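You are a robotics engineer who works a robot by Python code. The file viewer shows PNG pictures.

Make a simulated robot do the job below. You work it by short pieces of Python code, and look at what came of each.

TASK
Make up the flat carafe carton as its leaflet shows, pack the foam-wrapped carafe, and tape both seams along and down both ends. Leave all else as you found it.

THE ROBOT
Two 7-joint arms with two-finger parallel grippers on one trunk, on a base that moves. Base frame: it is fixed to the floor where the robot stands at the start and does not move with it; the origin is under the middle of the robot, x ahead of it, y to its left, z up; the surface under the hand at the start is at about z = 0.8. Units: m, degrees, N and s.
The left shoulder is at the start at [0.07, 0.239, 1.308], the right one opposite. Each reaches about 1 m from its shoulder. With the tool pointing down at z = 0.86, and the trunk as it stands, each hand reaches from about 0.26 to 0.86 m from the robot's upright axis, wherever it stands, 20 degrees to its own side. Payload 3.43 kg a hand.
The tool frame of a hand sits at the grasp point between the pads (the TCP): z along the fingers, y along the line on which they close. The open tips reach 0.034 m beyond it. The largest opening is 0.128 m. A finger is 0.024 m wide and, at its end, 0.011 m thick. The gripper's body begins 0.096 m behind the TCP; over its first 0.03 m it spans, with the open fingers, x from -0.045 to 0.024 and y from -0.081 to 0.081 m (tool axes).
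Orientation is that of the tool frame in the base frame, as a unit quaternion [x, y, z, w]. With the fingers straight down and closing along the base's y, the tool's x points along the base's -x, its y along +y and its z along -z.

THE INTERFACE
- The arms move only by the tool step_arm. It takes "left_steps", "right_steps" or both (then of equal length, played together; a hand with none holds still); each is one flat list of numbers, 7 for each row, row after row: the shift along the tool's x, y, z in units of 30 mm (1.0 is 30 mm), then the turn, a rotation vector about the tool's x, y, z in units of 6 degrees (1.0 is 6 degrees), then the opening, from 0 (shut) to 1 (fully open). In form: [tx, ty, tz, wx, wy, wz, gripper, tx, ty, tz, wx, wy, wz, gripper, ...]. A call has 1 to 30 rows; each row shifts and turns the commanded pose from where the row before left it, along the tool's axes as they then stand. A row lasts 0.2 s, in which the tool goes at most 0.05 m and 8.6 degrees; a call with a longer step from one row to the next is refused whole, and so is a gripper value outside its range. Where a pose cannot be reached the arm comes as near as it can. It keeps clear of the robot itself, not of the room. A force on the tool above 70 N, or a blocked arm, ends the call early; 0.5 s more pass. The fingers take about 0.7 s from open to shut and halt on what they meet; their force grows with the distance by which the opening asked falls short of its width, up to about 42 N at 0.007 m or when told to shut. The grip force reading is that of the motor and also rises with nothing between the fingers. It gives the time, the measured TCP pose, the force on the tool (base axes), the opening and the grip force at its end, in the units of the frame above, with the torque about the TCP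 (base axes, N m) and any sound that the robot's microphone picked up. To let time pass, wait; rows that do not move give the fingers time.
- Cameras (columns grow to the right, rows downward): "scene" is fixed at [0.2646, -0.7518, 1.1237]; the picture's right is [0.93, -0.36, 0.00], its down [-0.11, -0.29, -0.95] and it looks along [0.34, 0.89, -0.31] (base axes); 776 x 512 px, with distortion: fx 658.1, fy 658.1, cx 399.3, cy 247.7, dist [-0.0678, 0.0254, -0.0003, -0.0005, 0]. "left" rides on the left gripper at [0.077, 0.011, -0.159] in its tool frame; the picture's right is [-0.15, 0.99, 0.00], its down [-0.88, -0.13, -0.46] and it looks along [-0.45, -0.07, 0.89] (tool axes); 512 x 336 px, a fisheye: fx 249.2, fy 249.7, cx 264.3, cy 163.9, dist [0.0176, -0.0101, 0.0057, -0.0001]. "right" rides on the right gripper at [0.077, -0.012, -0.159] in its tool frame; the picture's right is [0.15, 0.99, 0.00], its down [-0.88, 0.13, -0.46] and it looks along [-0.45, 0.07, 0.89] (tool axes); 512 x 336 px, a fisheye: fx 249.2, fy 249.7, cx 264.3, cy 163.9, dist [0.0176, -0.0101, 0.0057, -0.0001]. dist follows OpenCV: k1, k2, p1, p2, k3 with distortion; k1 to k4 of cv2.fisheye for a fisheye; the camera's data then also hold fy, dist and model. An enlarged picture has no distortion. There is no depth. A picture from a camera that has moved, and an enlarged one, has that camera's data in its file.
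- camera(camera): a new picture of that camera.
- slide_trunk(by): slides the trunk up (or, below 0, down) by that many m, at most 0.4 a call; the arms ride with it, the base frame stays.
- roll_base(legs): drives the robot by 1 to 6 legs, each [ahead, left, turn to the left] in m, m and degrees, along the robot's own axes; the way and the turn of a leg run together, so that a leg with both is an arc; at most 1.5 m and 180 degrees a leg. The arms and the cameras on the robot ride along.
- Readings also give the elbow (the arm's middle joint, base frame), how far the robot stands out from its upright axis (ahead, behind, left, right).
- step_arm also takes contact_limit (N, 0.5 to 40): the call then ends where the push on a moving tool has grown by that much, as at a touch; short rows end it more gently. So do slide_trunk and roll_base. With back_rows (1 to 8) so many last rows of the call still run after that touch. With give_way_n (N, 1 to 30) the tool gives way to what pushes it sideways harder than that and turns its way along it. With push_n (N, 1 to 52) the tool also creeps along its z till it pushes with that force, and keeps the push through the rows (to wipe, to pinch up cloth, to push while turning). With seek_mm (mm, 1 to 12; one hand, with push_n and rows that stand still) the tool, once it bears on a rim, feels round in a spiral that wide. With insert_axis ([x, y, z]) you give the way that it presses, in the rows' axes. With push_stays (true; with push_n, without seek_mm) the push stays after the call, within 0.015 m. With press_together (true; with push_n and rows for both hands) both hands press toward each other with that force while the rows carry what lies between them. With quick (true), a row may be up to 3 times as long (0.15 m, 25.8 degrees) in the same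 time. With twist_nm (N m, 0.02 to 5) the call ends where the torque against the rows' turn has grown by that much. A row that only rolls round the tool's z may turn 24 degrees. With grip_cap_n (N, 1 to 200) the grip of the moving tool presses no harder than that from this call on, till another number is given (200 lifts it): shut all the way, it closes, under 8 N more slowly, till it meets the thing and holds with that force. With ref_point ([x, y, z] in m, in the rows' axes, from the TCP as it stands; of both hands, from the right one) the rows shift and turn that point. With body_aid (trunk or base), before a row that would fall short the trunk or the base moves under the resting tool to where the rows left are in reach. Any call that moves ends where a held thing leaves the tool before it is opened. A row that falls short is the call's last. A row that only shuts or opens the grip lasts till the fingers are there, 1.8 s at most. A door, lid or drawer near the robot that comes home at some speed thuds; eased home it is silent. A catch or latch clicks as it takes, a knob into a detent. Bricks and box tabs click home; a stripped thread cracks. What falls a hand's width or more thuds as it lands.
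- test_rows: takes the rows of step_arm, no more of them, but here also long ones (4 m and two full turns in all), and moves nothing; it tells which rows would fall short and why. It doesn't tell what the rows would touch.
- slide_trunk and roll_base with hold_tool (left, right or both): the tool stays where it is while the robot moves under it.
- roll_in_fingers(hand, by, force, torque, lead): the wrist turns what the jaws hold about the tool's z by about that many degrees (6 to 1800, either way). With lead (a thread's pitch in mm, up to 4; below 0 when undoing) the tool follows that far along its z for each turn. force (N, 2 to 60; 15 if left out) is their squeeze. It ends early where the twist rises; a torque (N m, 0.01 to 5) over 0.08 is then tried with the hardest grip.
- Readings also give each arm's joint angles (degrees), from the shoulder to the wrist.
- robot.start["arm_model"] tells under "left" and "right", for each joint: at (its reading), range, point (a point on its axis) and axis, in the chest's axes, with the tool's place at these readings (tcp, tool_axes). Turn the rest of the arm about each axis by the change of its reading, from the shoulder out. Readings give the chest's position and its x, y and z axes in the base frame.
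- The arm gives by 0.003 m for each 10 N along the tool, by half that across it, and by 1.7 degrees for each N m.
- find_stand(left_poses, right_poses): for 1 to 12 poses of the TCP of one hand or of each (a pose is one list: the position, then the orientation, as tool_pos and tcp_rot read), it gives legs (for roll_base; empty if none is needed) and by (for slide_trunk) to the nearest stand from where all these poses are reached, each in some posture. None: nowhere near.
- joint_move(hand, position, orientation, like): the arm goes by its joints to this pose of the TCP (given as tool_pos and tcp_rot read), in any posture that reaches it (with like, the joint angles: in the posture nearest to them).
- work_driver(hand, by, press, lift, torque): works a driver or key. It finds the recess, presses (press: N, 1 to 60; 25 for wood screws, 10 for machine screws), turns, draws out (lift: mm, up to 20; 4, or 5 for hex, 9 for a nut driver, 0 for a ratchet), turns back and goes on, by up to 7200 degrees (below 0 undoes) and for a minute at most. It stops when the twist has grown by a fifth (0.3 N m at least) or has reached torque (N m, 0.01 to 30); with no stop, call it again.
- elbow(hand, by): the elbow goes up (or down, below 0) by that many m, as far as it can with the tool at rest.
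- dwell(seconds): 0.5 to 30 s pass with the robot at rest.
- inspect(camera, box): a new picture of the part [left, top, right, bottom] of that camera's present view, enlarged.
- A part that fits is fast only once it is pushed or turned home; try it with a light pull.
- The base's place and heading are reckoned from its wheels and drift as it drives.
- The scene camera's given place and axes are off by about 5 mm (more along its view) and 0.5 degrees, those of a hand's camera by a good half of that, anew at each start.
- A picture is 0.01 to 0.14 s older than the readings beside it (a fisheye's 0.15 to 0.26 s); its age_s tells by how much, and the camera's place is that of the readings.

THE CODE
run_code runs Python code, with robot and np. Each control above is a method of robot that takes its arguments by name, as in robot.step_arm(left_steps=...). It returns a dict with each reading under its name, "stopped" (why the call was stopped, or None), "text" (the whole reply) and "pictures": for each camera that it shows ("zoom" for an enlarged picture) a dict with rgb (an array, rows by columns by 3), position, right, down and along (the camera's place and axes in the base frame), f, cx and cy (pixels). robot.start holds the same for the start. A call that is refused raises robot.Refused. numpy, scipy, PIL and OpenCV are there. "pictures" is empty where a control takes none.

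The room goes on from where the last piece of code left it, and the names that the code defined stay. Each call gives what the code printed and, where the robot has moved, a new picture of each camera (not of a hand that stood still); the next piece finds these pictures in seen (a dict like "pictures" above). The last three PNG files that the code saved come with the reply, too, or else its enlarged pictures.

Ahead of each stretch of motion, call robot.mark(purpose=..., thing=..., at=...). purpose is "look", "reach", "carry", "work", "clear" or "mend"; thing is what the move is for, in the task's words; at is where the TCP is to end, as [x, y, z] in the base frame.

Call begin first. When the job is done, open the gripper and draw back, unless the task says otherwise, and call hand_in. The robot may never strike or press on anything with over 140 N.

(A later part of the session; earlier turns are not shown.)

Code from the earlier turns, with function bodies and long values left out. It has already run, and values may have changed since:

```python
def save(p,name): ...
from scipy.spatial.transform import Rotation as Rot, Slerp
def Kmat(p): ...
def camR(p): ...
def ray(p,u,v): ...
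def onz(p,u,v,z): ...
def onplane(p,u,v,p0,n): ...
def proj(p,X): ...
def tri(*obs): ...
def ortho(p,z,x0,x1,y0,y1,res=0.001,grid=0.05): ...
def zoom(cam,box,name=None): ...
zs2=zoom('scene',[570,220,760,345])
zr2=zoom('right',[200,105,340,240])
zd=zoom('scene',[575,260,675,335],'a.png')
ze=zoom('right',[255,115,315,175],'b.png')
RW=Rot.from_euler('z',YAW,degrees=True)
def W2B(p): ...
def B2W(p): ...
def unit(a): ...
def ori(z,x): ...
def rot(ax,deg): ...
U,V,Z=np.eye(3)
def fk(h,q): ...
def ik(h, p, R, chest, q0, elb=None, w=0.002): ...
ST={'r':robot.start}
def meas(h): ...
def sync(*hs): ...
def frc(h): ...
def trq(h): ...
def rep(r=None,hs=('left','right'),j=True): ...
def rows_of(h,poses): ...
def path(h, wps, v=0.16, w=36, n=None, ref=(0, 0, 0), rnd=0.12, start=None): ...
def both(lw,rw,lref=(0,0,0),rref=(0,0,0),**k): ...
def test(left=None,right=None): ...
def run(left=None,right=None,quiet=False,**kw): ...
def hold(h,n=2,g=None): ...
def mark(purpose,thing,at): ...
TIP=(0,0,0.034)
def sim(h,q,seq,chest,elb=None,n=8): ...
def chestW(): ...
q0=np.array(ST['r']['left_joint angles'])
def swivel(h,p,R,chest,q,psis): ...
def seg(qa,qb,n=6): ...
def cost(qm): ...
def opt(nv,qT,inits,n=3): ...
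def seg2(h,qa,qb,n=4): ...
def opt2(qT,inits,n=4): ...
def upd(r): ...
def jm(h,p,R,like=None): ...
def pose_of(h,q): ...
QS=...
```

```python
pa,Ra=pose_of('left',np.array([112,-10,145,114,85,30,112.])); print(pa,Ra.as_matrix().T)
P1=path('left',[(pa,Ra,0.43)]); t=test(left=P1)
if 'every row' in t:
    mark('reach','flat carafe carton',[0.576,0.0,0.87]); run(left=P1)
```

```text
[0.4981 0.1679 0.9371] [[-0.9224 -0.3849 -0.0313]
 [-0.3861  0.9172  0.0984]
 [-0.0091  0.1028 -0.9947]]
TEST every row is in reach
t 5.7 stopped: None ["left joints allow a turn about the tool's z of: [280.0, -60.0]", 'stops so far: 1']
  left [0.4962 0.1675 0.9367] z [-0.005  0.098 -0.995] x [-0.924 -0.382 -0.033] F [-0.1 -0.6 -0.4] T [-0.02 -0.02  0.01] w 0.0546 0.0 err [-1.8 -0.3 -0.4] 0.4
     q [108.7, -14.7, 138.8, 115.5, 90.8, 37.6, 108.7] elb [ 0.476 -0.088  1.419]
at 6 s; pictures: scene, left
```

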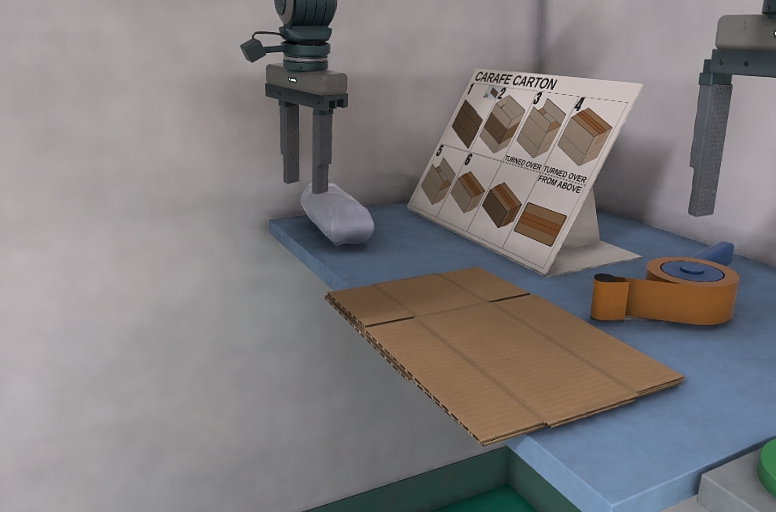

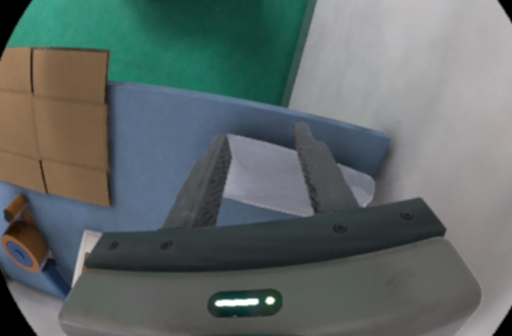

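```python
S2=dict(seen); zl=zoom('left',[0,190,110,300],'a.png'); zl2=zoom('left',[0,35,130,215],'b.png')
chest=chestW(); q0=np.array(ST['r']['left_joint angles'])
QS=[q0,np.array([111,-17,145,106,-15,-28,125.]),np.array([42,-17,60,100,55,-105,125.]),np.array([28,30,-20,102,56,-92,130.])]
for a,b in zip(QS[:-1],QS[1:]):
    P,dev,E,Wr,M=seg2('left',a,b,6); print(np.c_[P,dev,Wr,M[:,:,2],M[:,:,0],E].round(2))
```

```text
[[ 0.5   0.16  0.94  0.    0.5   0.14  1.18  0.    0.1  -1.   -0.93 -0.37 -0.04  0.48 -0.09  1.42]
 [ 0.48  0.2   0.95  0.04  0.51  0.13  1.18 -0.11  0.28 -0.95 -0.99 -0.16  0.07  0.47 -0.1   1.42]
 [ 0.5   0.23  0.97  0.08  0.52  0.12  1.18 -0.11  0.47 -0.87 -0.98  0.09  0.17  0.47 -0.1   1.43]
 [ 0.54  0.26  0.99  0.1   0.53  0.11  1.18  0.02  0.61 -0.79 -0.91  0.34  0.25  0.47 -0.1   1.43]
 [ 0.59  0.26  1.01  0.1   0.54  0.11  1.18  0.22  0.66 -0.72 -0.75  0.59  0.3   0.47 -0.11  1.43]
 [ 0.66  0.23  1.02  0.06  0.55  0.1   1.18  0.44  0.58 -0.69 -0.51  0.79  0.33  0.47 -0.11  1.43]
 [ 0.71  0.18  1.02  0.    0.56  0.09  1.18  0.61  0.38 -0.69 -0.21  0.92  0.33  0.47 -0.11  1.43]]
[[ 0.71  0.18  1.02  0.    0.56  0.09  1.18  0.61  0.38 -0.69 -0.21  0.92  0.33  0.47 -0.11  1.43]
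 [ 0.71  0.27  1.03  0.09  0.54  0.15  1.15  0.7   0.5  -0.51 -0.31  0.85  0.42  0.49 -0.11  1.36]
 [ 0.72  0.32  1.07  0.15  0.52  0.2   1.13  0.81  0.52 -0.27 -0.32  0.78  0.54  0.49 -0.1   1.28]
 [ 0.73  0.32  1.12  0.17  0.51  0.22  1.12  0.92  0.39 -0.03 -0.27  0.69  0.67  0.48 -0.1   1.21]
 [ 0.75  0.25  1.15  0.16  0.51  0.23  1.12  0.99  0.1   0.12 -0.16  0.59  0.79  0.45 -0.1   1.13]
 [ 0.74  0.15  1.14  0.1   0.52  0.22  1.1   0.94 -0.3   0.16 -0.01  0.45  0.89  0.41 -0.1   1.07]
 [ 0.7   0.02  1.1   0.    0.53  0.18  1.08  0.72 -0.68  0.11  0.13  0.28  0.95  0.36 -0.1   1.01]]
[[ 0.7   0.02  1.1   0.    0.53  0.18  1.08  0.72 -0.68  0.11  0.13  0.28  0.95  0.36 -0.1   1.01]
 [ 0.71  0.03  1.12  0.02  0.55  0.2   1.14  0.69 -0.72 -0.05  0.12  0.05  0.99  0.36 -0.05  1.  ]
 [ 0.71  0.01  1.13  0.03  0.56  0.19  1.18  0.65 -0.73 -0.22  0.12 -0.18  0.98  0.35  0.    0.99]
 [ 0.71 -0.    1.1   0.03  0.57  0.16  1.2   0.58 -0.71 -0.4   0.13 -0.41  0.9   0.34  0.05  0.98]
 [ 0.7  -0.02  1.06  0.04  0.58  0.13  1.2   0.49 -0.65 -0.58  0.13 -0.6   0.79  0.32  0.1   0.98]
 [ 0.67 -0.03  0.99  0.03  0.58  0.1   1.17  0.38 -0.55 -0.74  0.13 -0.76  0.63  0.3   0.15  0.98]
 [ 0.62 -0.02  0.91  0.    0.57  0.08  1.12  0.24 -0.42 -0.88  0.11 -0.88  0.46  0.28  0.2   0.99]]
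at 6 s; pictures: a.png, b.png
```

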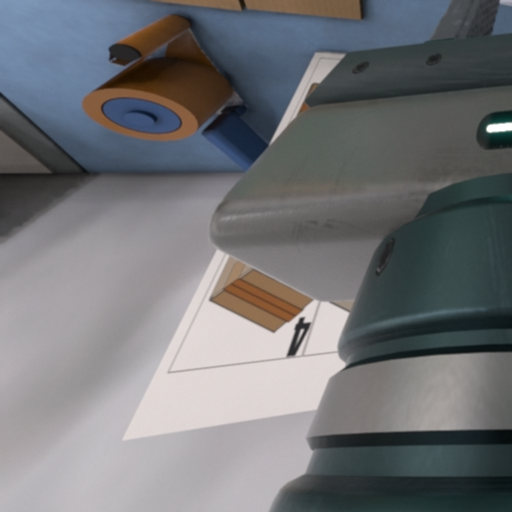

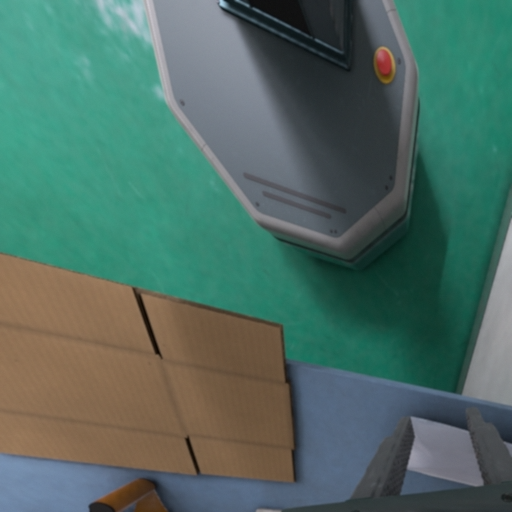

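```python
QS=[q0,np.array([107,-17,138,112,-48,-62,110.]),np.array([40,-17,60,104,45,-105,120.]),np.array([28,30,-20,102,56,-92,130.])]
for a,b in zip(QS[:-1],QS[1:]):
    P,dev,E,Wr,M=seg2('left',a,b,6); print(np.c_[P,dev,Wr,M[:,:,2],M[:,:,0],E].round(2))
```

```text
[[ 0.5   0.16  0.94  0.    0.5   0.14  1.18  0.    0.1  -1.   -0.93 -0.37 -0.04  0.48 -0.09  1.42]
 [ 0.47  0.23  0.96  0.08  0.5   0.14  1.18 -0.15  0.4  -0.91 -0.99 -0.05  0.14  0.48 -0.1   1.42]
 [ 0.49  0.29  1.    0.14  0.51  0.13  1.17 -0.06  0.65 -0.76 -0.9   0.29  0.32  0.48 -0.1   1.42]
 [ 0.56  0.3   1.02  0.17  0.51  0.13  1.17  0.2   0.74 -0.65 -0.65  0.59  0.47  0.48 -0.1   1.42]
 [ 0.63  0.27  1.02  0.17  0.51  0.13  1.17  0.49  0.6  -0.63 -0.27  0.8   0.54  0.48 -0.11  1.41]
 [ 0.67  0.19  1.01  0.1   0.52  0.13  1.17  0.66  0.27 -0.7   0.19  0.85  0.5   0.48 -0.11  1.41]
 [ 0.66  0.09  0.99  0.    0.52  0.12  1.17  0.6  -0.16 -0.78  0.61  0.73  0.32  0.48 -0.11  1.41]]
[[ 0.66  0.09  0.99  0.    0.52  0.12  1.17  0.6  -0.16 -0.78  0.61  0.73  0.32  0.48 -0.11  1.41]
 [ 0.67  0.18  0.98  0.09  0.5   0.18  1.15  0.72  0.02 -0.69  0.44  0.76  0.48  0.49 -0.11  1.33]
 [ 0.68  0.24  1.01  0.16  0.49  0.21  1.14  0.83  0.13 -0.54  0.31  0.69  0.66  0.49 -0.1   1.26]
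 [ 0.7   0.26  1.04  0.19  0.48  0.23  1.13  0.92  0.12 -0.36  0.24  0.55  0.8   0.47 -0.1   1.19]
 [ 0.72  0.23  1.07  0.17  0.49  0.24  1.12  0.98 -0.03 -0.21  0.21  0.39  0.9   0.44 -0.1   1.12]
 [ 0.72  0.15  1.08  0.11  0.49  0.22  1.11  0.95 -0.3  -0.12  0.2   0.24  0.95  0.4  -0.1   1.06]
 [ 0.69  0.04  1.06  0.    0.51  0.19  1.08  0.79 -0.61 -0.08  0.2   0.13  0.97  0.35 -0.1   1.  ]]
[[ 0.69  0.04  1.06  0.    0.51  0.19  1.08  0.79 -0.61 -0.08  0.2   0.13  0.97  0.35 -0.1   1.  ]
 [ 0.71  0.05  1.09  0.04  0.53  0.2   1.14  0.75 -0.64 -0.18  0.17 -0.08  0.98  0.35 -0.05  0.99]
 [ 0.71  0.03  1.11  0.05  0.55  0.19  1.18  0.7  -0.65 -0.31  0.15 -0.29  0.95  0.35  0.    0.98]
 [ 0.71  0.01  1.09  0.05  0.56  0.16  1.2   0.62 -0.64 -0.45  0.13 -0.48  0.87  0.34  0.05  0.98]
 [ 0.7  -0.01  1.05  0.05  0.57  0.13  1.2   0.52 -0.6  -0.61  0.13 -0.65  0.75  0.32  0.1   0.98]
 [ 0.67 -0.02  0.99  0.04  0.58  0.1   1.17  0.39 -0.53 -0.75  0.12 -0.78  0.61  0.3   0.15  0.98]
 [ 0.62 -0.02  0.91  0.    0.57  0.08  1.12  0.24 -0.42 -0.88  0.11 -0.88  0.46  0.28  0.2   0.99]]
at 6 s; pictures: none, as the robot has not moved
```

```python
best=None
for j5 in (-30,-45,-60):
  for j6 in (-35,-45,-55):
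    for j4 in (104,110):
      A_=np.array([108,-17,142,j4,j5,j6,115.]); B_=np.array([40,-17,57,102,48,-105,120.])
      s1=seg2('left',q0,A_,8); s2=seg2('left',A_,B_,8); P=np.r_[s1[0],s2[0]]
      if max(s1[1].max(),s2[1].max())<0.185 and P[:,0].max()<0.75 and (best is None or P[:,1].max()<best[0]): best=(P[:,1].max(),A_,B_,P[:,2].min())
print(best)
if best[0]<0.29:
    mark('reach','flat carafe carton',[0.576,0.0,0.87])
    for q in (best[1],best[2],QS[3]):
        r=jm('left',*pose_of('left',q),like=q)
        if r['stopped'] or np.abs(np.array(ST['r']['left_joint angles'])-q).max()>15: break
```

```text
(np.float64(0.28285505928988974), array([108., -17., 142., 104., -30., -45., 115.]), array([  40.,  -17.,   57.,  102.,   48., -105.,  120.]), np.float64(0.9416723539866347))
t 9.6 stopped: None ['stops so far: 1']
  left [0.7321 0.1324 1.0033] z [ 0.717  0.109 -0.689] x [0.263 0.873 0.411] F [ 0.  -0.7 -0.7] T [0.01 0.04 0.  ] w 0.0546 0.0 err [0. 0. 0.] 0.0
     q [108.7, -16.7, 142.6, 105.1, -29.7, -45.6, 113.9] elb [ 0.473 -0.102  1.418]
Traceback (most recent call last):
  File "code25", line 13, in <module>
    r=jm('left',*pose_of('left',q),like=q)
  File "code21", line 5, in jm
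    r=robot.joint_move(hand=h,position=[float(x) for x in W2B(p)],orientation=[float(x) for x in (RW*R).as_quat()],**k); ST['r']={**ST['r'],**r}; sync(h); rep(hs=(h,)); return r
Refused: it found no way there; nothing moved
at 10 s; pictures: scene, left
```

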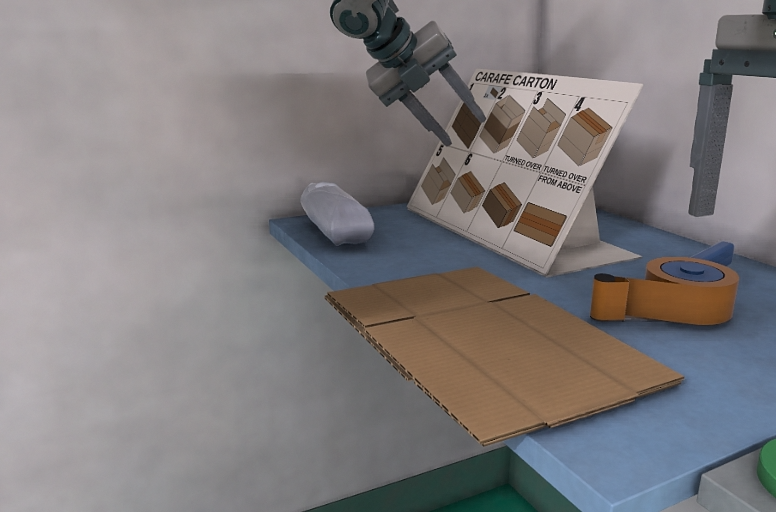

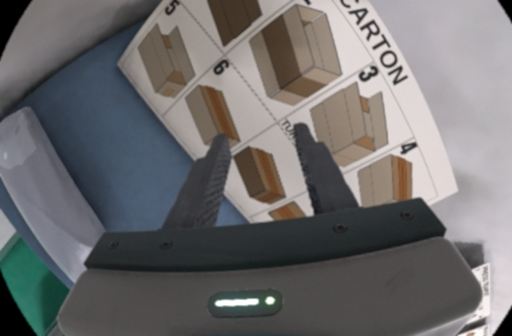

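```python
chest=chestW(); q0=np.array(ST['r']['left_joint angles'])
QS=[q0,np.array([62,-17,92,100,15,-85,110.]),np.array([22,5,25,104,40,-92,115.]),np.array([28,30,-20,102,56,-92,130.])]
for a,b in zip(QS[:-1],QS[1:]):
    P,dev,E,Wr,M=seg2('left',a,b,4); print(np.c_[P,dev,Wr,M[:,:,2],M[:,:,0],E].round(2))
```

```text
[[ 0.73  0.12  1.01  0.    0.56  0.1   1.17  0.73  0.1  -0.68  0.27  0.87  0.41  0.47 -0.11  1.42]
 [ 0.73  0.2   0.99  0.02  0.54  0.15  1.13  0.79  0.2  -0.58  0.19  0.82  0.54  0.49 -0.11  1.34]
 [ 0.73  0.25  1.    0.03  0.52  0.19  1.1   0.86  0.23 -0.45  0.16  0.72  0.68  0.49 -0.1   1.26]
 [ 0.73  0.26  1.01  0.03  0.51  0.22  1.09  0.93  0.16 -0.32  0.17  0.57  0.8   0.47 -0.1   1.18]
 [ 0.73  0.22  1.01  0.    0.5   0.23  1.07  0.97 -0.02 -0.23  0.22  0.4   0.89  0.44 -0.1   1.11]]
[[ 0.73  0.22  1.01  0.    0.5   0.23  1.07  0.97 -0.02 -0.23  0.22  0.4   0.89  0.44 -0.1   1.11]
 [ 0.72  0.25  1.05  0.04  0.49  0.26  1.1   0.97 -0.05 -0.23  0.24  0.14  0.96  0.41 -0.06  1.05]
 [ 0.72  0.23  1.06  0.05  0.5   0.27  1.13  0.94 -0.15 -0.29  0.27 -0.13  0.95  0.37 -0.02  1.  ]
 [ 0.71  0.16  1.03  0.04  0.51  0.24  1.13  0.86 -0.3  -0.41  0.29 -0.38  0.88  0.32  0.01  0.96]
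 [ 0.68  0.08  0.96  0.    0.52  0.18  1.1   0.68 -0.45 -0.58  0.27 -0.58  0.77  0.26  0.05  0.93]]
[[ 0.68  0.08  0.96  0.    0.52  0.18  1.1   0.68 -0.45 -0.58  0.27 -0.58  0.77  0.26  0.05  0.93]
 [ 0.68  0.04  0.98  0.04  0.54  0.15  1.13  0.6  -0.49 -0.63  0.2  -0.67  0.71  0.27  0.09  0.94]
 [ 0.68  0.01  0.97  0.05  0.56  0.13  1.14  0.5  -0.5  -0.71  0.15 -0.75  0.64  0.28  0.12  0.95]
 [ 0.65 -0.01  0.95  0.04  0.57  0.1   1.14  0.38 -0.48 -0.79  0.12 -0.82  0.56  0.28  0.16  0.97]
 [ 0.62 -0.02  0.91  0.    0.57  0.08  1.12  0.24 -0.42 -0.88  0.11 -0.88  0.46  0.28  0.2   0.99]]
at 10 s; pictures: none, as the robot has not moved
```

```python
mark('reach','flat carafe carton',[0.576,0.0,0.87])
for q in (np.array([62,-17,92,100,18,-88,110.]),np.array([24,2,25,104,42,-90,115.]),QS[3]):
    r=jm('left',*pose_of('left',q),like=q)
    if r['stopped'] or np.abs(np.array(ST['r']['left_joint angles'])-q).max()>15: break
```

```text
t 12.5 stopped: None ['stops so far: 1']
  left [0.7259 0.2217 1.0236] z [ 0.982 -0.054 -0.183] x [0.189 0.408 0.893] F [ 0.2 -0.3 -0.3] T [0.04 0.01 0.01] w 0.0546 0.0 err [0. 0. 0.] 0.0
     q [61.4, -17.3, 91.2, 101.1, 18.6, -88.3, 111.0] elb [ 0.434 -0.099  1.109]
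t 17.5 stopped: None ['stops so far: 1']
  left [0.6907 0.054  0.9862] z [ 0.71  -0.499 -0.497] x [ 0.213 -0.521  0.827] F [ 0.  -0.9 -0.2] T [-0.02  0.02 -0.01] w 0.0546 0.2 err [0. 0. 0.] 0.0
     q [20.9, 41.6, -16.8, 104.9, 61.1, -50.6, 147.6] elb [0.21  0.274 1.016]
at 18 s; pictures: scene, left
```

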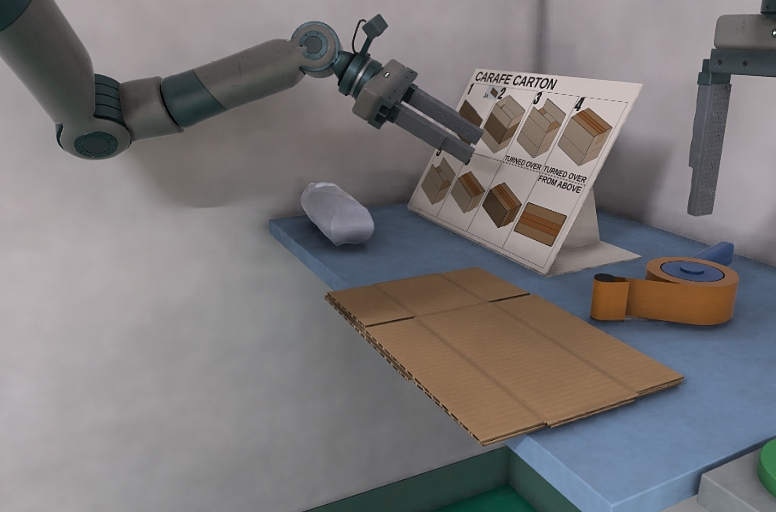

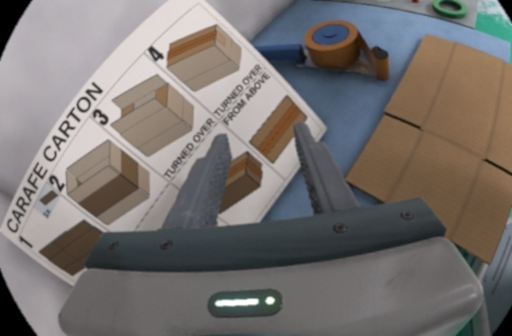

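```python
S3=dict(seen); zg=zoom('left',[245,5,405,100],'a.png')
RL=ori(-Z,-V); RR=ori([0,-np.sin(np.radians(6)),-np.cos(np.radians(6))],V)
B=both([([0.576,0.0,0.83],RL,0.43)],[([0.575,-0.42,0.83],RR,0.43)],lref=TIP,rref=TIP)
t=test(**B)
if 'every row' in t:
    mark('reach','flat carafe carton',[0.576,0.0,0.835]); run(**B)
```

```text
TEST every row is in reach
t 22.0 stopped: None ["left joints allow a turn about the tool's z of: [320.0, -50.0]", "right joints allow a turn about the tool's z of: [210.0, -150.0]", 'stops so far: 1']
  left [ 0.5764 -0.0039  0.865 ] z [ 0.001  0.001 -1.   ] x [ 0.004 -1.    -0.001] F [-0.  -0.4  0. ] T [0.   0.01 0.01] w 0.0546 0.1 err [ 0.4 -3.9  1. ] 0.3
     q [42.6, 35.3, -51.2, 100.6, 53.9, -101.5, 137.8] elb [0.325 0.225 1.055]
  right [ 0.5752 -0.4147  0.8662] z [-0.002 -0.102 -0.995] x [ 0.007  0.995 -0.102] F [0.8 1.  0.7] T [0.   0.02 0.  ] w 0.0543 0.1 err [0.2 1.7 2.4] 0.4
     q [54.0, 31.4, -69.9, 100.1, -122.6, 99.7, -27.3] elb [ 0.393 -0.676  1.095]
at 22 s; pictures: scene, right, left, a.png
```

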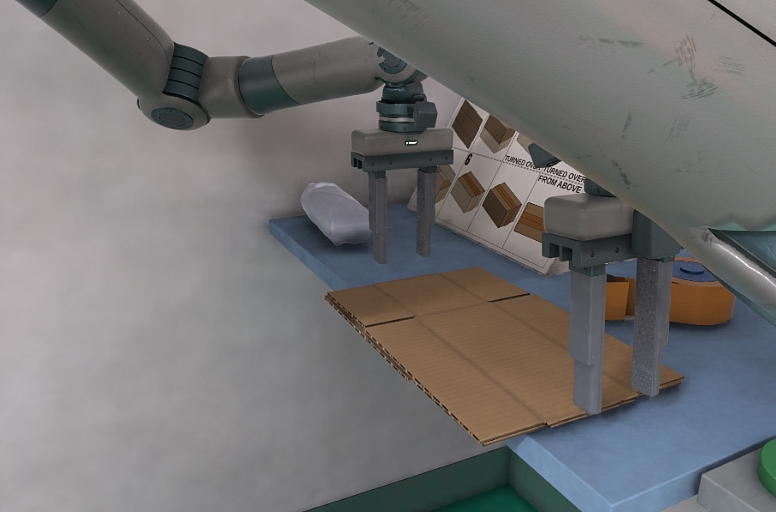

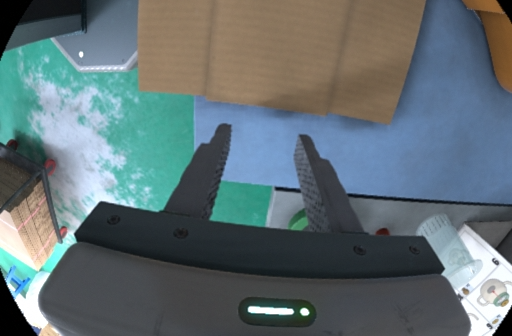

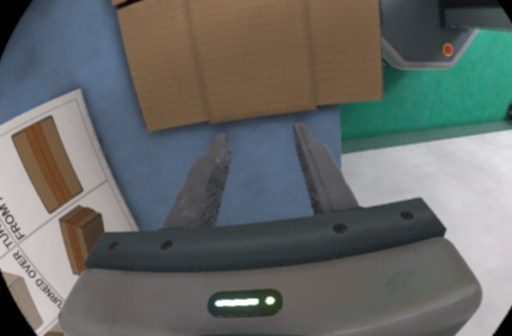

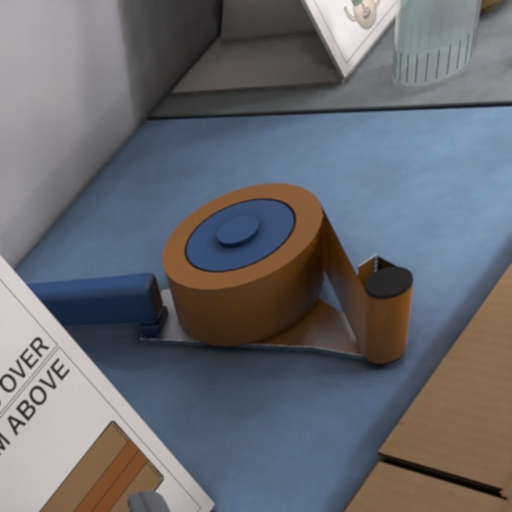

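```python
def wz(p,u,v,z): return B2W(onz(p,u,v,z))
def wtri(*o):
    X,e=tri(*o); return B2W(X).round(4),np.round(e,4)
def wproj(p,X): return proj(p,W2B(X))
def wplane(p,u,v,p0,n): return B2W(onplane(p,u,v,W2B(p0),W2B(n)))
sync()
for z in (0.803,0.808):
  print(z,'R',wz(seen['right'],204,99,z),wz(seen['right'],329,114,z),'L',wz(seen['left'],210,124,z),wz(seen['left'],316,109,z))
print('table edge',wz(seen['right'],195,140,0.797),wz(seen['left'],341,140,0.797))
print('roller',wtri((zg,389,281),(ze,292,261),(zd,246,115)),'hub',wtri((zg,238,228),(zs2,493,197),(zr2,238,402)))
```

```text
0.803 R [ 0.5163 -0.3978  0.803 ] [ 0.6319 -0.3951  0.803 ] L [ 0.626  -0.0171  0.803 ] [ 0.526  -0.0176  0.803 ]
0.808 R [ 0.5174 -0.396   0.808 ] [ 0.6303 -0.3934  0.808 ] L [ 0.6246 -0.0185  0.808 ] [ 0.5269 -0.019   0.808 ]
table edge [ 0.5069 -0.4448  0.797 ] [0.5012 0.0191 0.797 ]
roller (array([ 0.7346, -0.2329,  0.8518]), array([0.0019, 0.0031, 0.0018])) hub (array([ 0.854 , -0.2603,  0.8533]), array([0.0028, 0.0017, 0.0026]))
at 22 s; pictures: none, as the robot has not moved
```

```python
def tipp(h):
    p,R=meas(h); return p+R.apply(TIP)
mark('reach','flat carafe carton',[0.576,0.0,0.835])
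B=both([([0.576,0.001,0.815],RL,None),([0.576,0.001,0.792],RL,None)],[([0.575,-0.416,0.8162],RR,None),([0.575,-0.416,0.7932],RR,None)],lref=TIP,rref=TIP,v=0.018)
run(**B,contact_limit=3); print(tipp('left'),tipp('right'))
zoom('scene',[540,360,700,460],'a.png'); zoom('scene',[350,240,460,310],'b.png')
```

```text
t 25.1 stopped: stopped in row 13 (left hand): the force on the tool changed by as much as was asked; the commanded pose now lies on the row's line, as far along as the tool got ["left joints allow a turn about the tool's z of: [320.0, -50.0]", "right joints allow a turn about the tool's z of: [220.0, -150.0]", 'stops so far: 1', "stopped in row 13 (left hand): the force on the tool changed by as much as was asked; the commanded pose now lies on the row's line, as far along as the tool got"]
  left [0.5752 0.0023 0.8334] z [ 0.     0.003 -1.   ] x [-0.004 -1.    -0.003] F [ 1.7 -0.1  0.8] T [ 0.03 -0.03 -0.02] w 0.0549 0.0 err [-0.8  1.3  7.4] 0.3
     q [41.3, 35.7, -52.9, 98.1, 52.7, -97.5, 135.9] elb [0.319 0.227 1.049]
  right [ 0.5735 -0.4118  0.8346] z [ 0.002 -0.106 -0.994] x [-0.002  0.994 -0.106] F [0.9 0.2 0.6] T [ 0.02 -0.01 -0.01] w 0.0542 0.1 err [-1.5  0.7  7.6] 0.2
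     q [52.3, 30.6, -71.5, 97.6, -125.0, 96.7, -28.4] elb [ 0.387 -0.669  1.082]
[0.5752 0.0024 0.7994] [ 0.5735 -0.4154  0.8008]
at 25 s; pictures: scene, right, left, a.png, b.png
```

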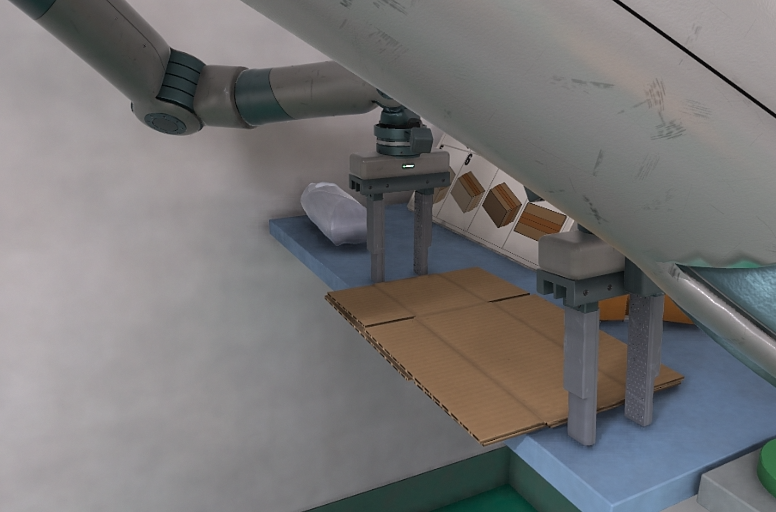

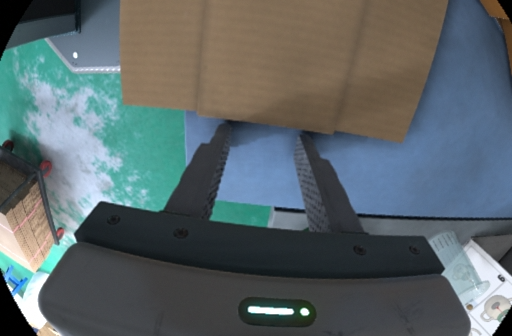

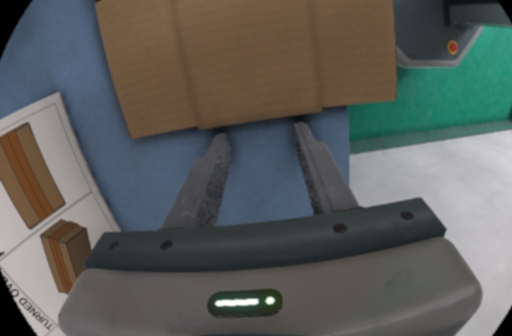

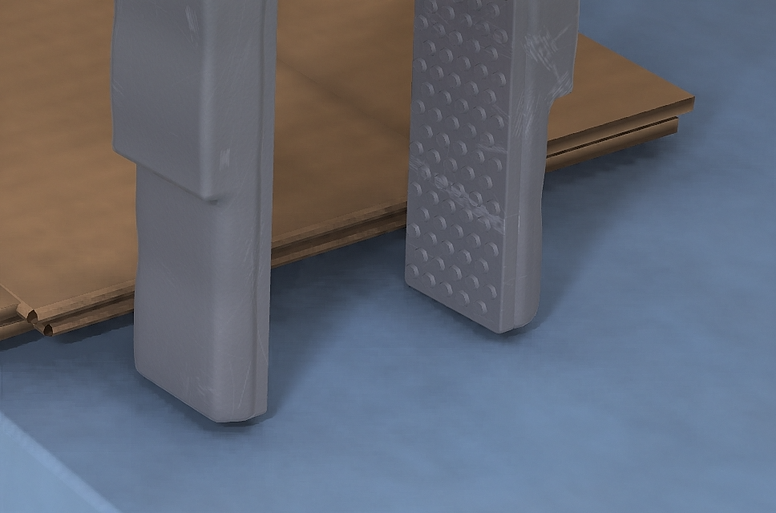

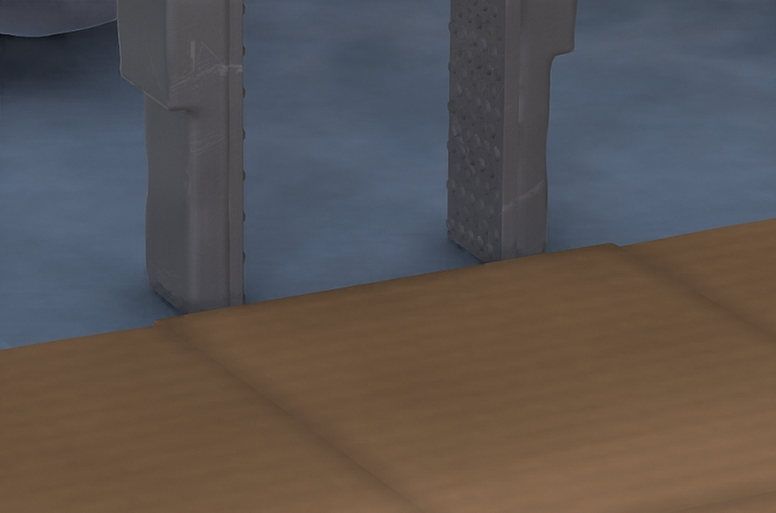

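```python
ZT=0.7995
mark('work','flat carafe carton',[0.575,-0.40,0.835])
B=both([([0.575,-0.005,0.8000],RL,None),([0.575,-0.007,0.8000],RL,None)],[([0.574,-0.409,0.8013],RR,None),([0.574,-0.398,0.8013],RR,None)],lref=TIP,rref=TIP,v=0.008)
run(**B,contact_limit=10); print(tipp('left'),tipp('right'))
zoom('scene',[530,360,690,460],'a.png'); zoom('scene',[315,250,475,400],'b.png')
```

```text
t 27.8 stopped: None ["left joints allow a turn about the tool's z of: [320.0, -50.0]", "right joints allow a turn about the tool's z of: [220.0, -150.0]", 'stops so far: 1']
  left [ 0.5761 -0.0033  0.8346] z [-0.001  0.004 -1.   ] x [ 0.003 -1.    -0.004] F [-1.   6.   2.9] T [ 0.24  0.12 -0.11] w 0.0552 0.1 err [1.1 3.7 0.6] 0.3
     q [41.4, 34.9, -53.0, 97.9, 52.3, -98.1, 136.6] elb [0.322 0.221 1.046]
  right [ 0.5748 -0.3979  0.8363] z [ 0.003 -0.116 -0.993] x [-0.     0.993 -0.116] F [-0.7 -9.7  3.1] T [-0.2  -0.05  0.05] w 0.0543 0.1 err [ 0.8 -3.5  1.2] 0.7
     q [52.7, 28.8, -71.9, 96.9, -125.4, 97.6, -27.3] elb [ 0.392 -0.66   1.079]
[ 0.5761 -0.0032  0.8006] [ 0.5749 -0.4019  0.8025]
at 28 s; pictures: scene, right, left, a.png, b.png
```

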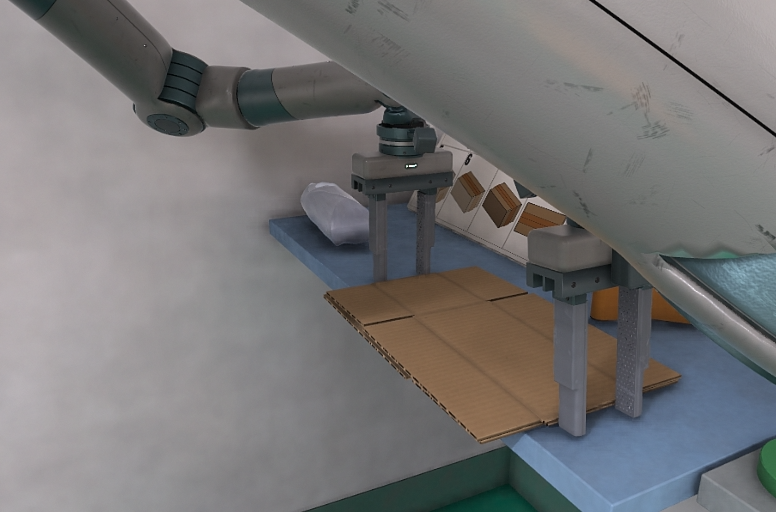

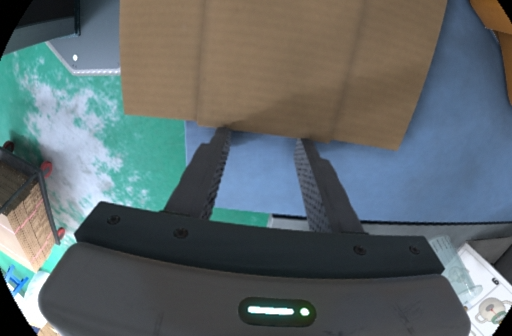

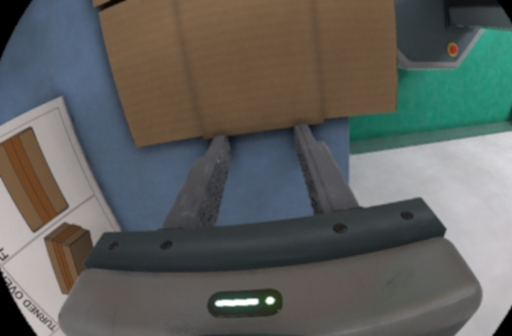

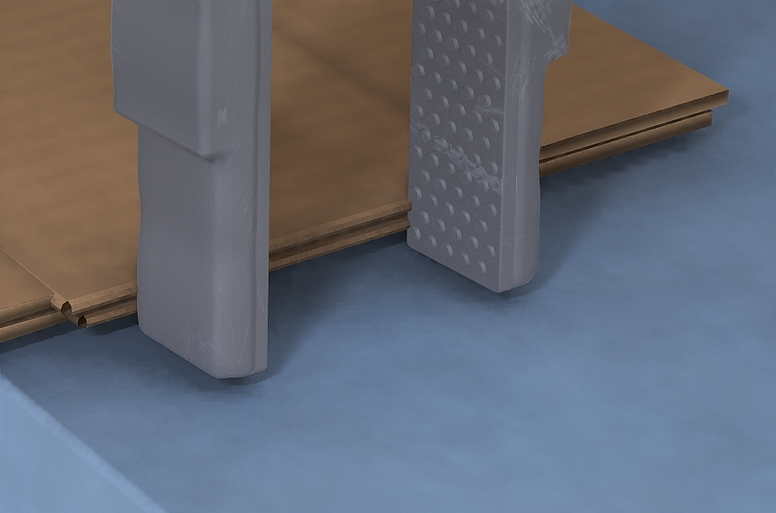

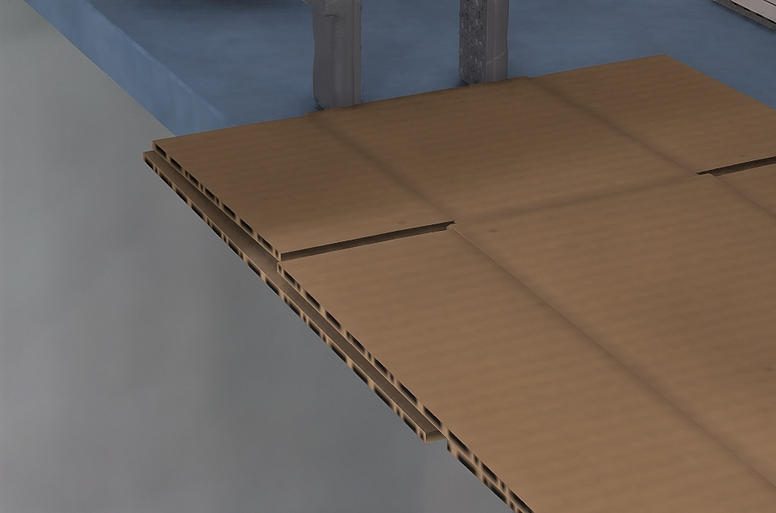

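```python
mark('work','flat carafe carton',[0.575,-0.39,0.86])
B=both([([0.575,-0.008,0.8005],RL,None)],[([0.574,-0.392,0.826],RR,None)],lref=TIP,rref=TIP,v=0.025)
run(**B); print(tipp('left'),tipp('right'))
zoom('scene',[520,330,680,430],'a.png'); zoom('scene',[315,250,525,430],'b.png')
```

```text
t 29.8 stopped: None ["left joints allow a turn about the tool's z of: [320.0, -50.0]", "right joints allow a turn about the tool's z of: [210.0, -150.0]", 'stops so far: 1']
  left [ 0.5764 -0.0021  0.8347] z [ 0.001  0.017 -1.   ] x [ 0.003 -1.    -0.017] F [ 0.8 15.   0.3] T [ 0.46  0.08 -0.13] w 0.0552 0.1 err [1.4 5.9 0.2] 1.0
     q [41.6, 34.9, -53.1, 98.0, 51.9, -98.5, 136.9] elb [0.322 0.22  1.045]
  right [ 0.5752 -0.3943  0.8595] z [ 0.001 -0.126 -0.992] x [-0.     0.992 -0.126] F [ -0.2 -16.3   1.4] T [-0.41 -0.09  0.17] w 0.0543 0.1 err [ 1.2 -5.9 -0.3] 1.2
     q [54.5, 28.5, -71.5, 98.4, -123.8, 100.5, -26.1] elb [ 0.402 -0.657  1.089]
[ 0.5764 -0.0015  0.8007] [ 0.5752 -0.3986  0.8258]
at 30 s; pictures: scene, right, a.png, b.png
```

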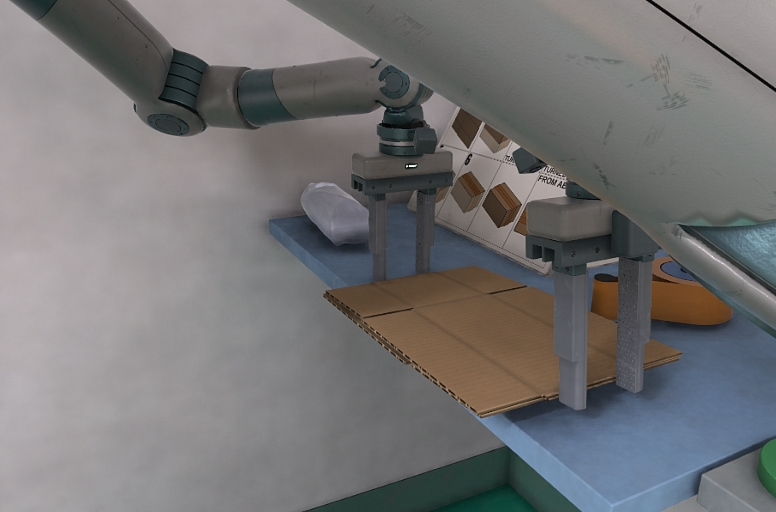

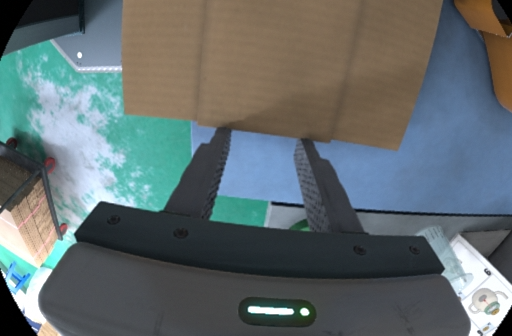

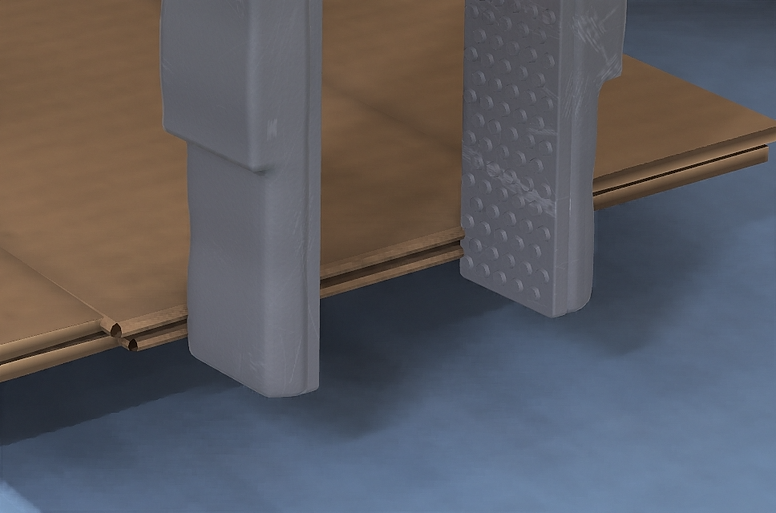

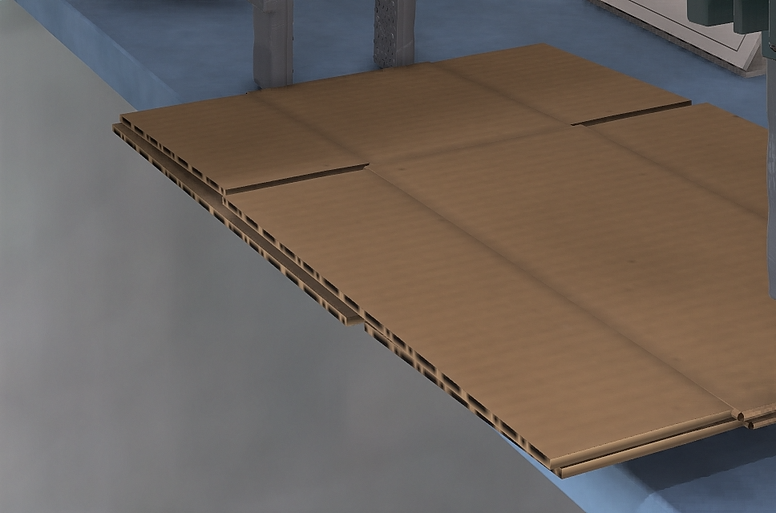

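```python
def tiltL(d): return ori([0,-np.sin(np.radians(d)),-np.cos(np.radians(d))],-V)
mark('work','flat carafe carton',[0.575,-0.385,0.86])
B=both([([0.575,-0.012,0.826],tiltL(7),None)],[([0.574,-0.388,0.828],RR,None)],lref=TIP,rref=TIP,v=0.025)
run(**B); print(tipp('left'),tipp('right'))
zoom('scene',[520,330,680,430],'a.png'); zoom('scene',[315,220,525,400],'b.png')
```

```text
t 31.9 stopped: None ["left joints allow a turn about the tool's z of: [320.0, -50.0]", "right joints allow a turn about the tool's z of: [210.0, -150.0]", 'stops so far: 1']
  left [ 0.5756 -0.0001  0.8603] z [ 0.003 -0.095 -0.995] x [ 0.004 -0.995  0.095] F [ 0.8 19.7  0.6] T [ 0.6   0.08 -0.17] w 0.0552 0.0 err [0.6 7.8 0.6] 1.6
     q [40.8, 37.2, -48.7, 100.1, 57.6, -97.1, 135.3] elb [0.315 0.237 1.053]
  right [ 0.5748 -0.3918  0.8628] z [ 0.001 -0.131 -0.991] x [-0.002  0.991 -0.131] F [  0.5 -22.4   3.9] T [-0.5  -0.04  0.19] w 0.0543 0.0 err [ 0.8 -7.3  1. ] 1.6
     q [54.8, 28.1, -71.5, 98.5, -123.7, 101.2, -25.7] elb [ 0.401 -0.655  1.089]
[ 0.5757 -0.0033  0.8265] [ 0.5748 -0.3963  0.8291]
at 32 s; pictures: scene, right, left, a.png, b.png
```

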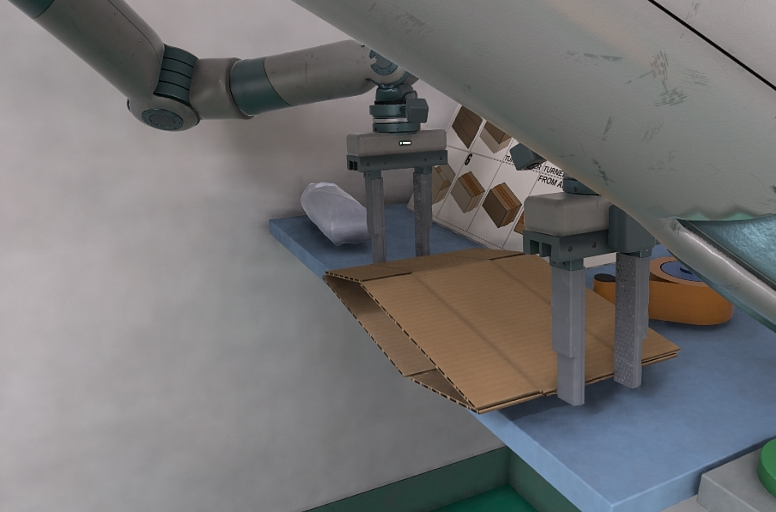

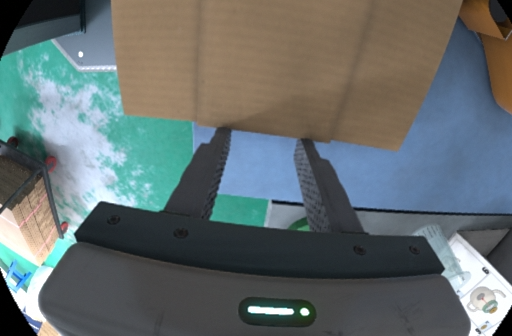

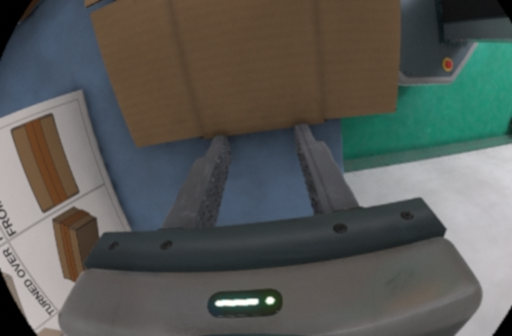

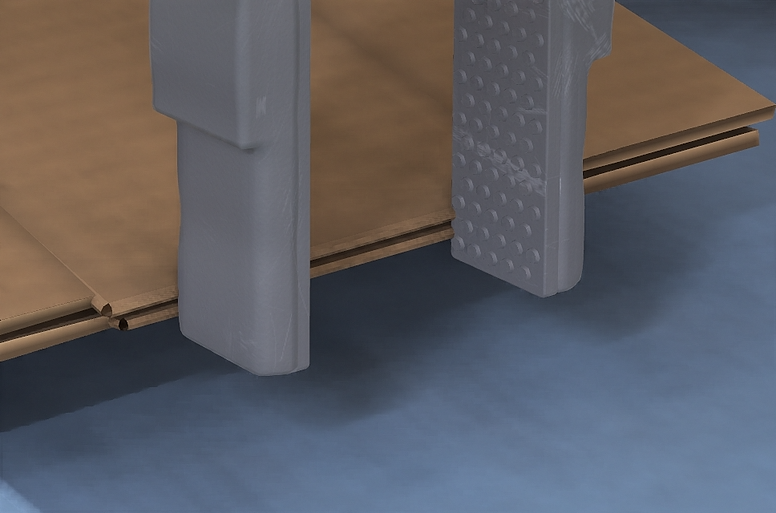

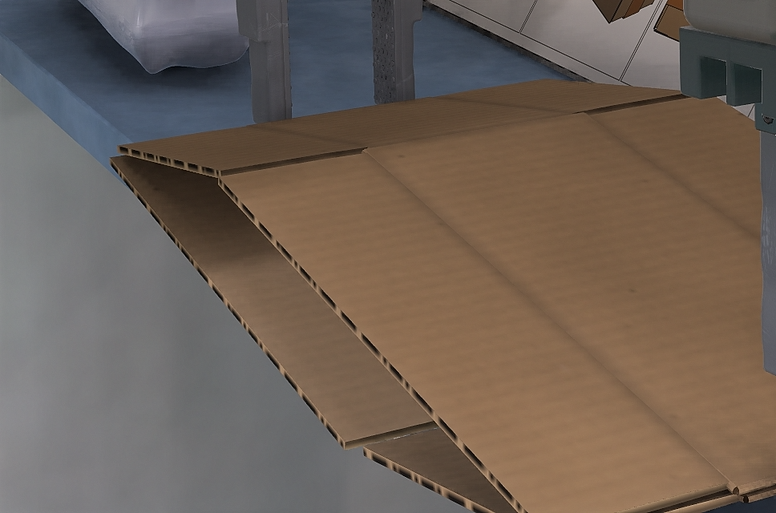

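```python
Wc=0.125
def arcR(th,comp,dz=0.0): return [0.574,-0.005-0.398+Wc*(1-np.cos(np.radians(th)))+comp,0.8025+Wc*np.sin(np.radians(th))+dz]
mark('work','flat carafe carton',[0.575,-0.29,0.95])
Rp=path('right',[(arcR(30,0.007),RR,None),(arcR(45,0.006,-0.001),RR,None),(arcR(60,0.005,-0.002),RR,None),(arcR(72,0.004,-0.005),RR,None),(arcR(82,0.003,-0.010),RR,None)],ref=TIP,v=0.05)
Lp=path('left',[([0.575,-0.010,0.8025],tiltL(7),None)],ref=TIP,n=6); Lp+= [Lp[-1]]*(len(Rp)-len(Lp))
run(left=Lp,right=Rp); print(tipp('left'),tipp('right'))
zoom('scene',[300,150,620,420],'a.png')
```

```text
t 35.6 stopped: None ["left joints allow a turn about the tool's z of: [310.0, -60.0]", "right joints allow a turn about the tool's z of: [190.0, -160.0]", 'stops so far: 1']
  left [ 0.5754 -0.005   0.8353] z [ 0.002 -0.12  -0.993] x [ 0.006 -0.993  0.12 ] F [-0.3  3.  -1.2] T [ 0.07 -0.04 -0.05] w 0.0552 0.2 err [ 0.4  0.9 -0.9] 0.4
     q [39.0, 36.6, -48.9, 98.0, 56.7, -93.7, 133.7] elb [0.306 0.234 1.046]
  right [ 0.5747 -0.2883  0.9521] z [-0.004 -0.106 -0.994] x [-0.001  0.994 -0.106] F [-0.1 -2.2  1.8] T [-0.04  0.05  0.03] w 0.0543 0.0 err [0.7 0.5 2. ] 0.2
     q [71.2, 18.9, -82.5, 97.8, -108.8, 99.5, -12.3] elb [ 0.471 -0.587  1.174]
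[ 0.5754 -0.0091  0.8015] [ 0.5746 -0.2919  0.9183]
at 36 s; pictures: scene, right, left, a.png
```

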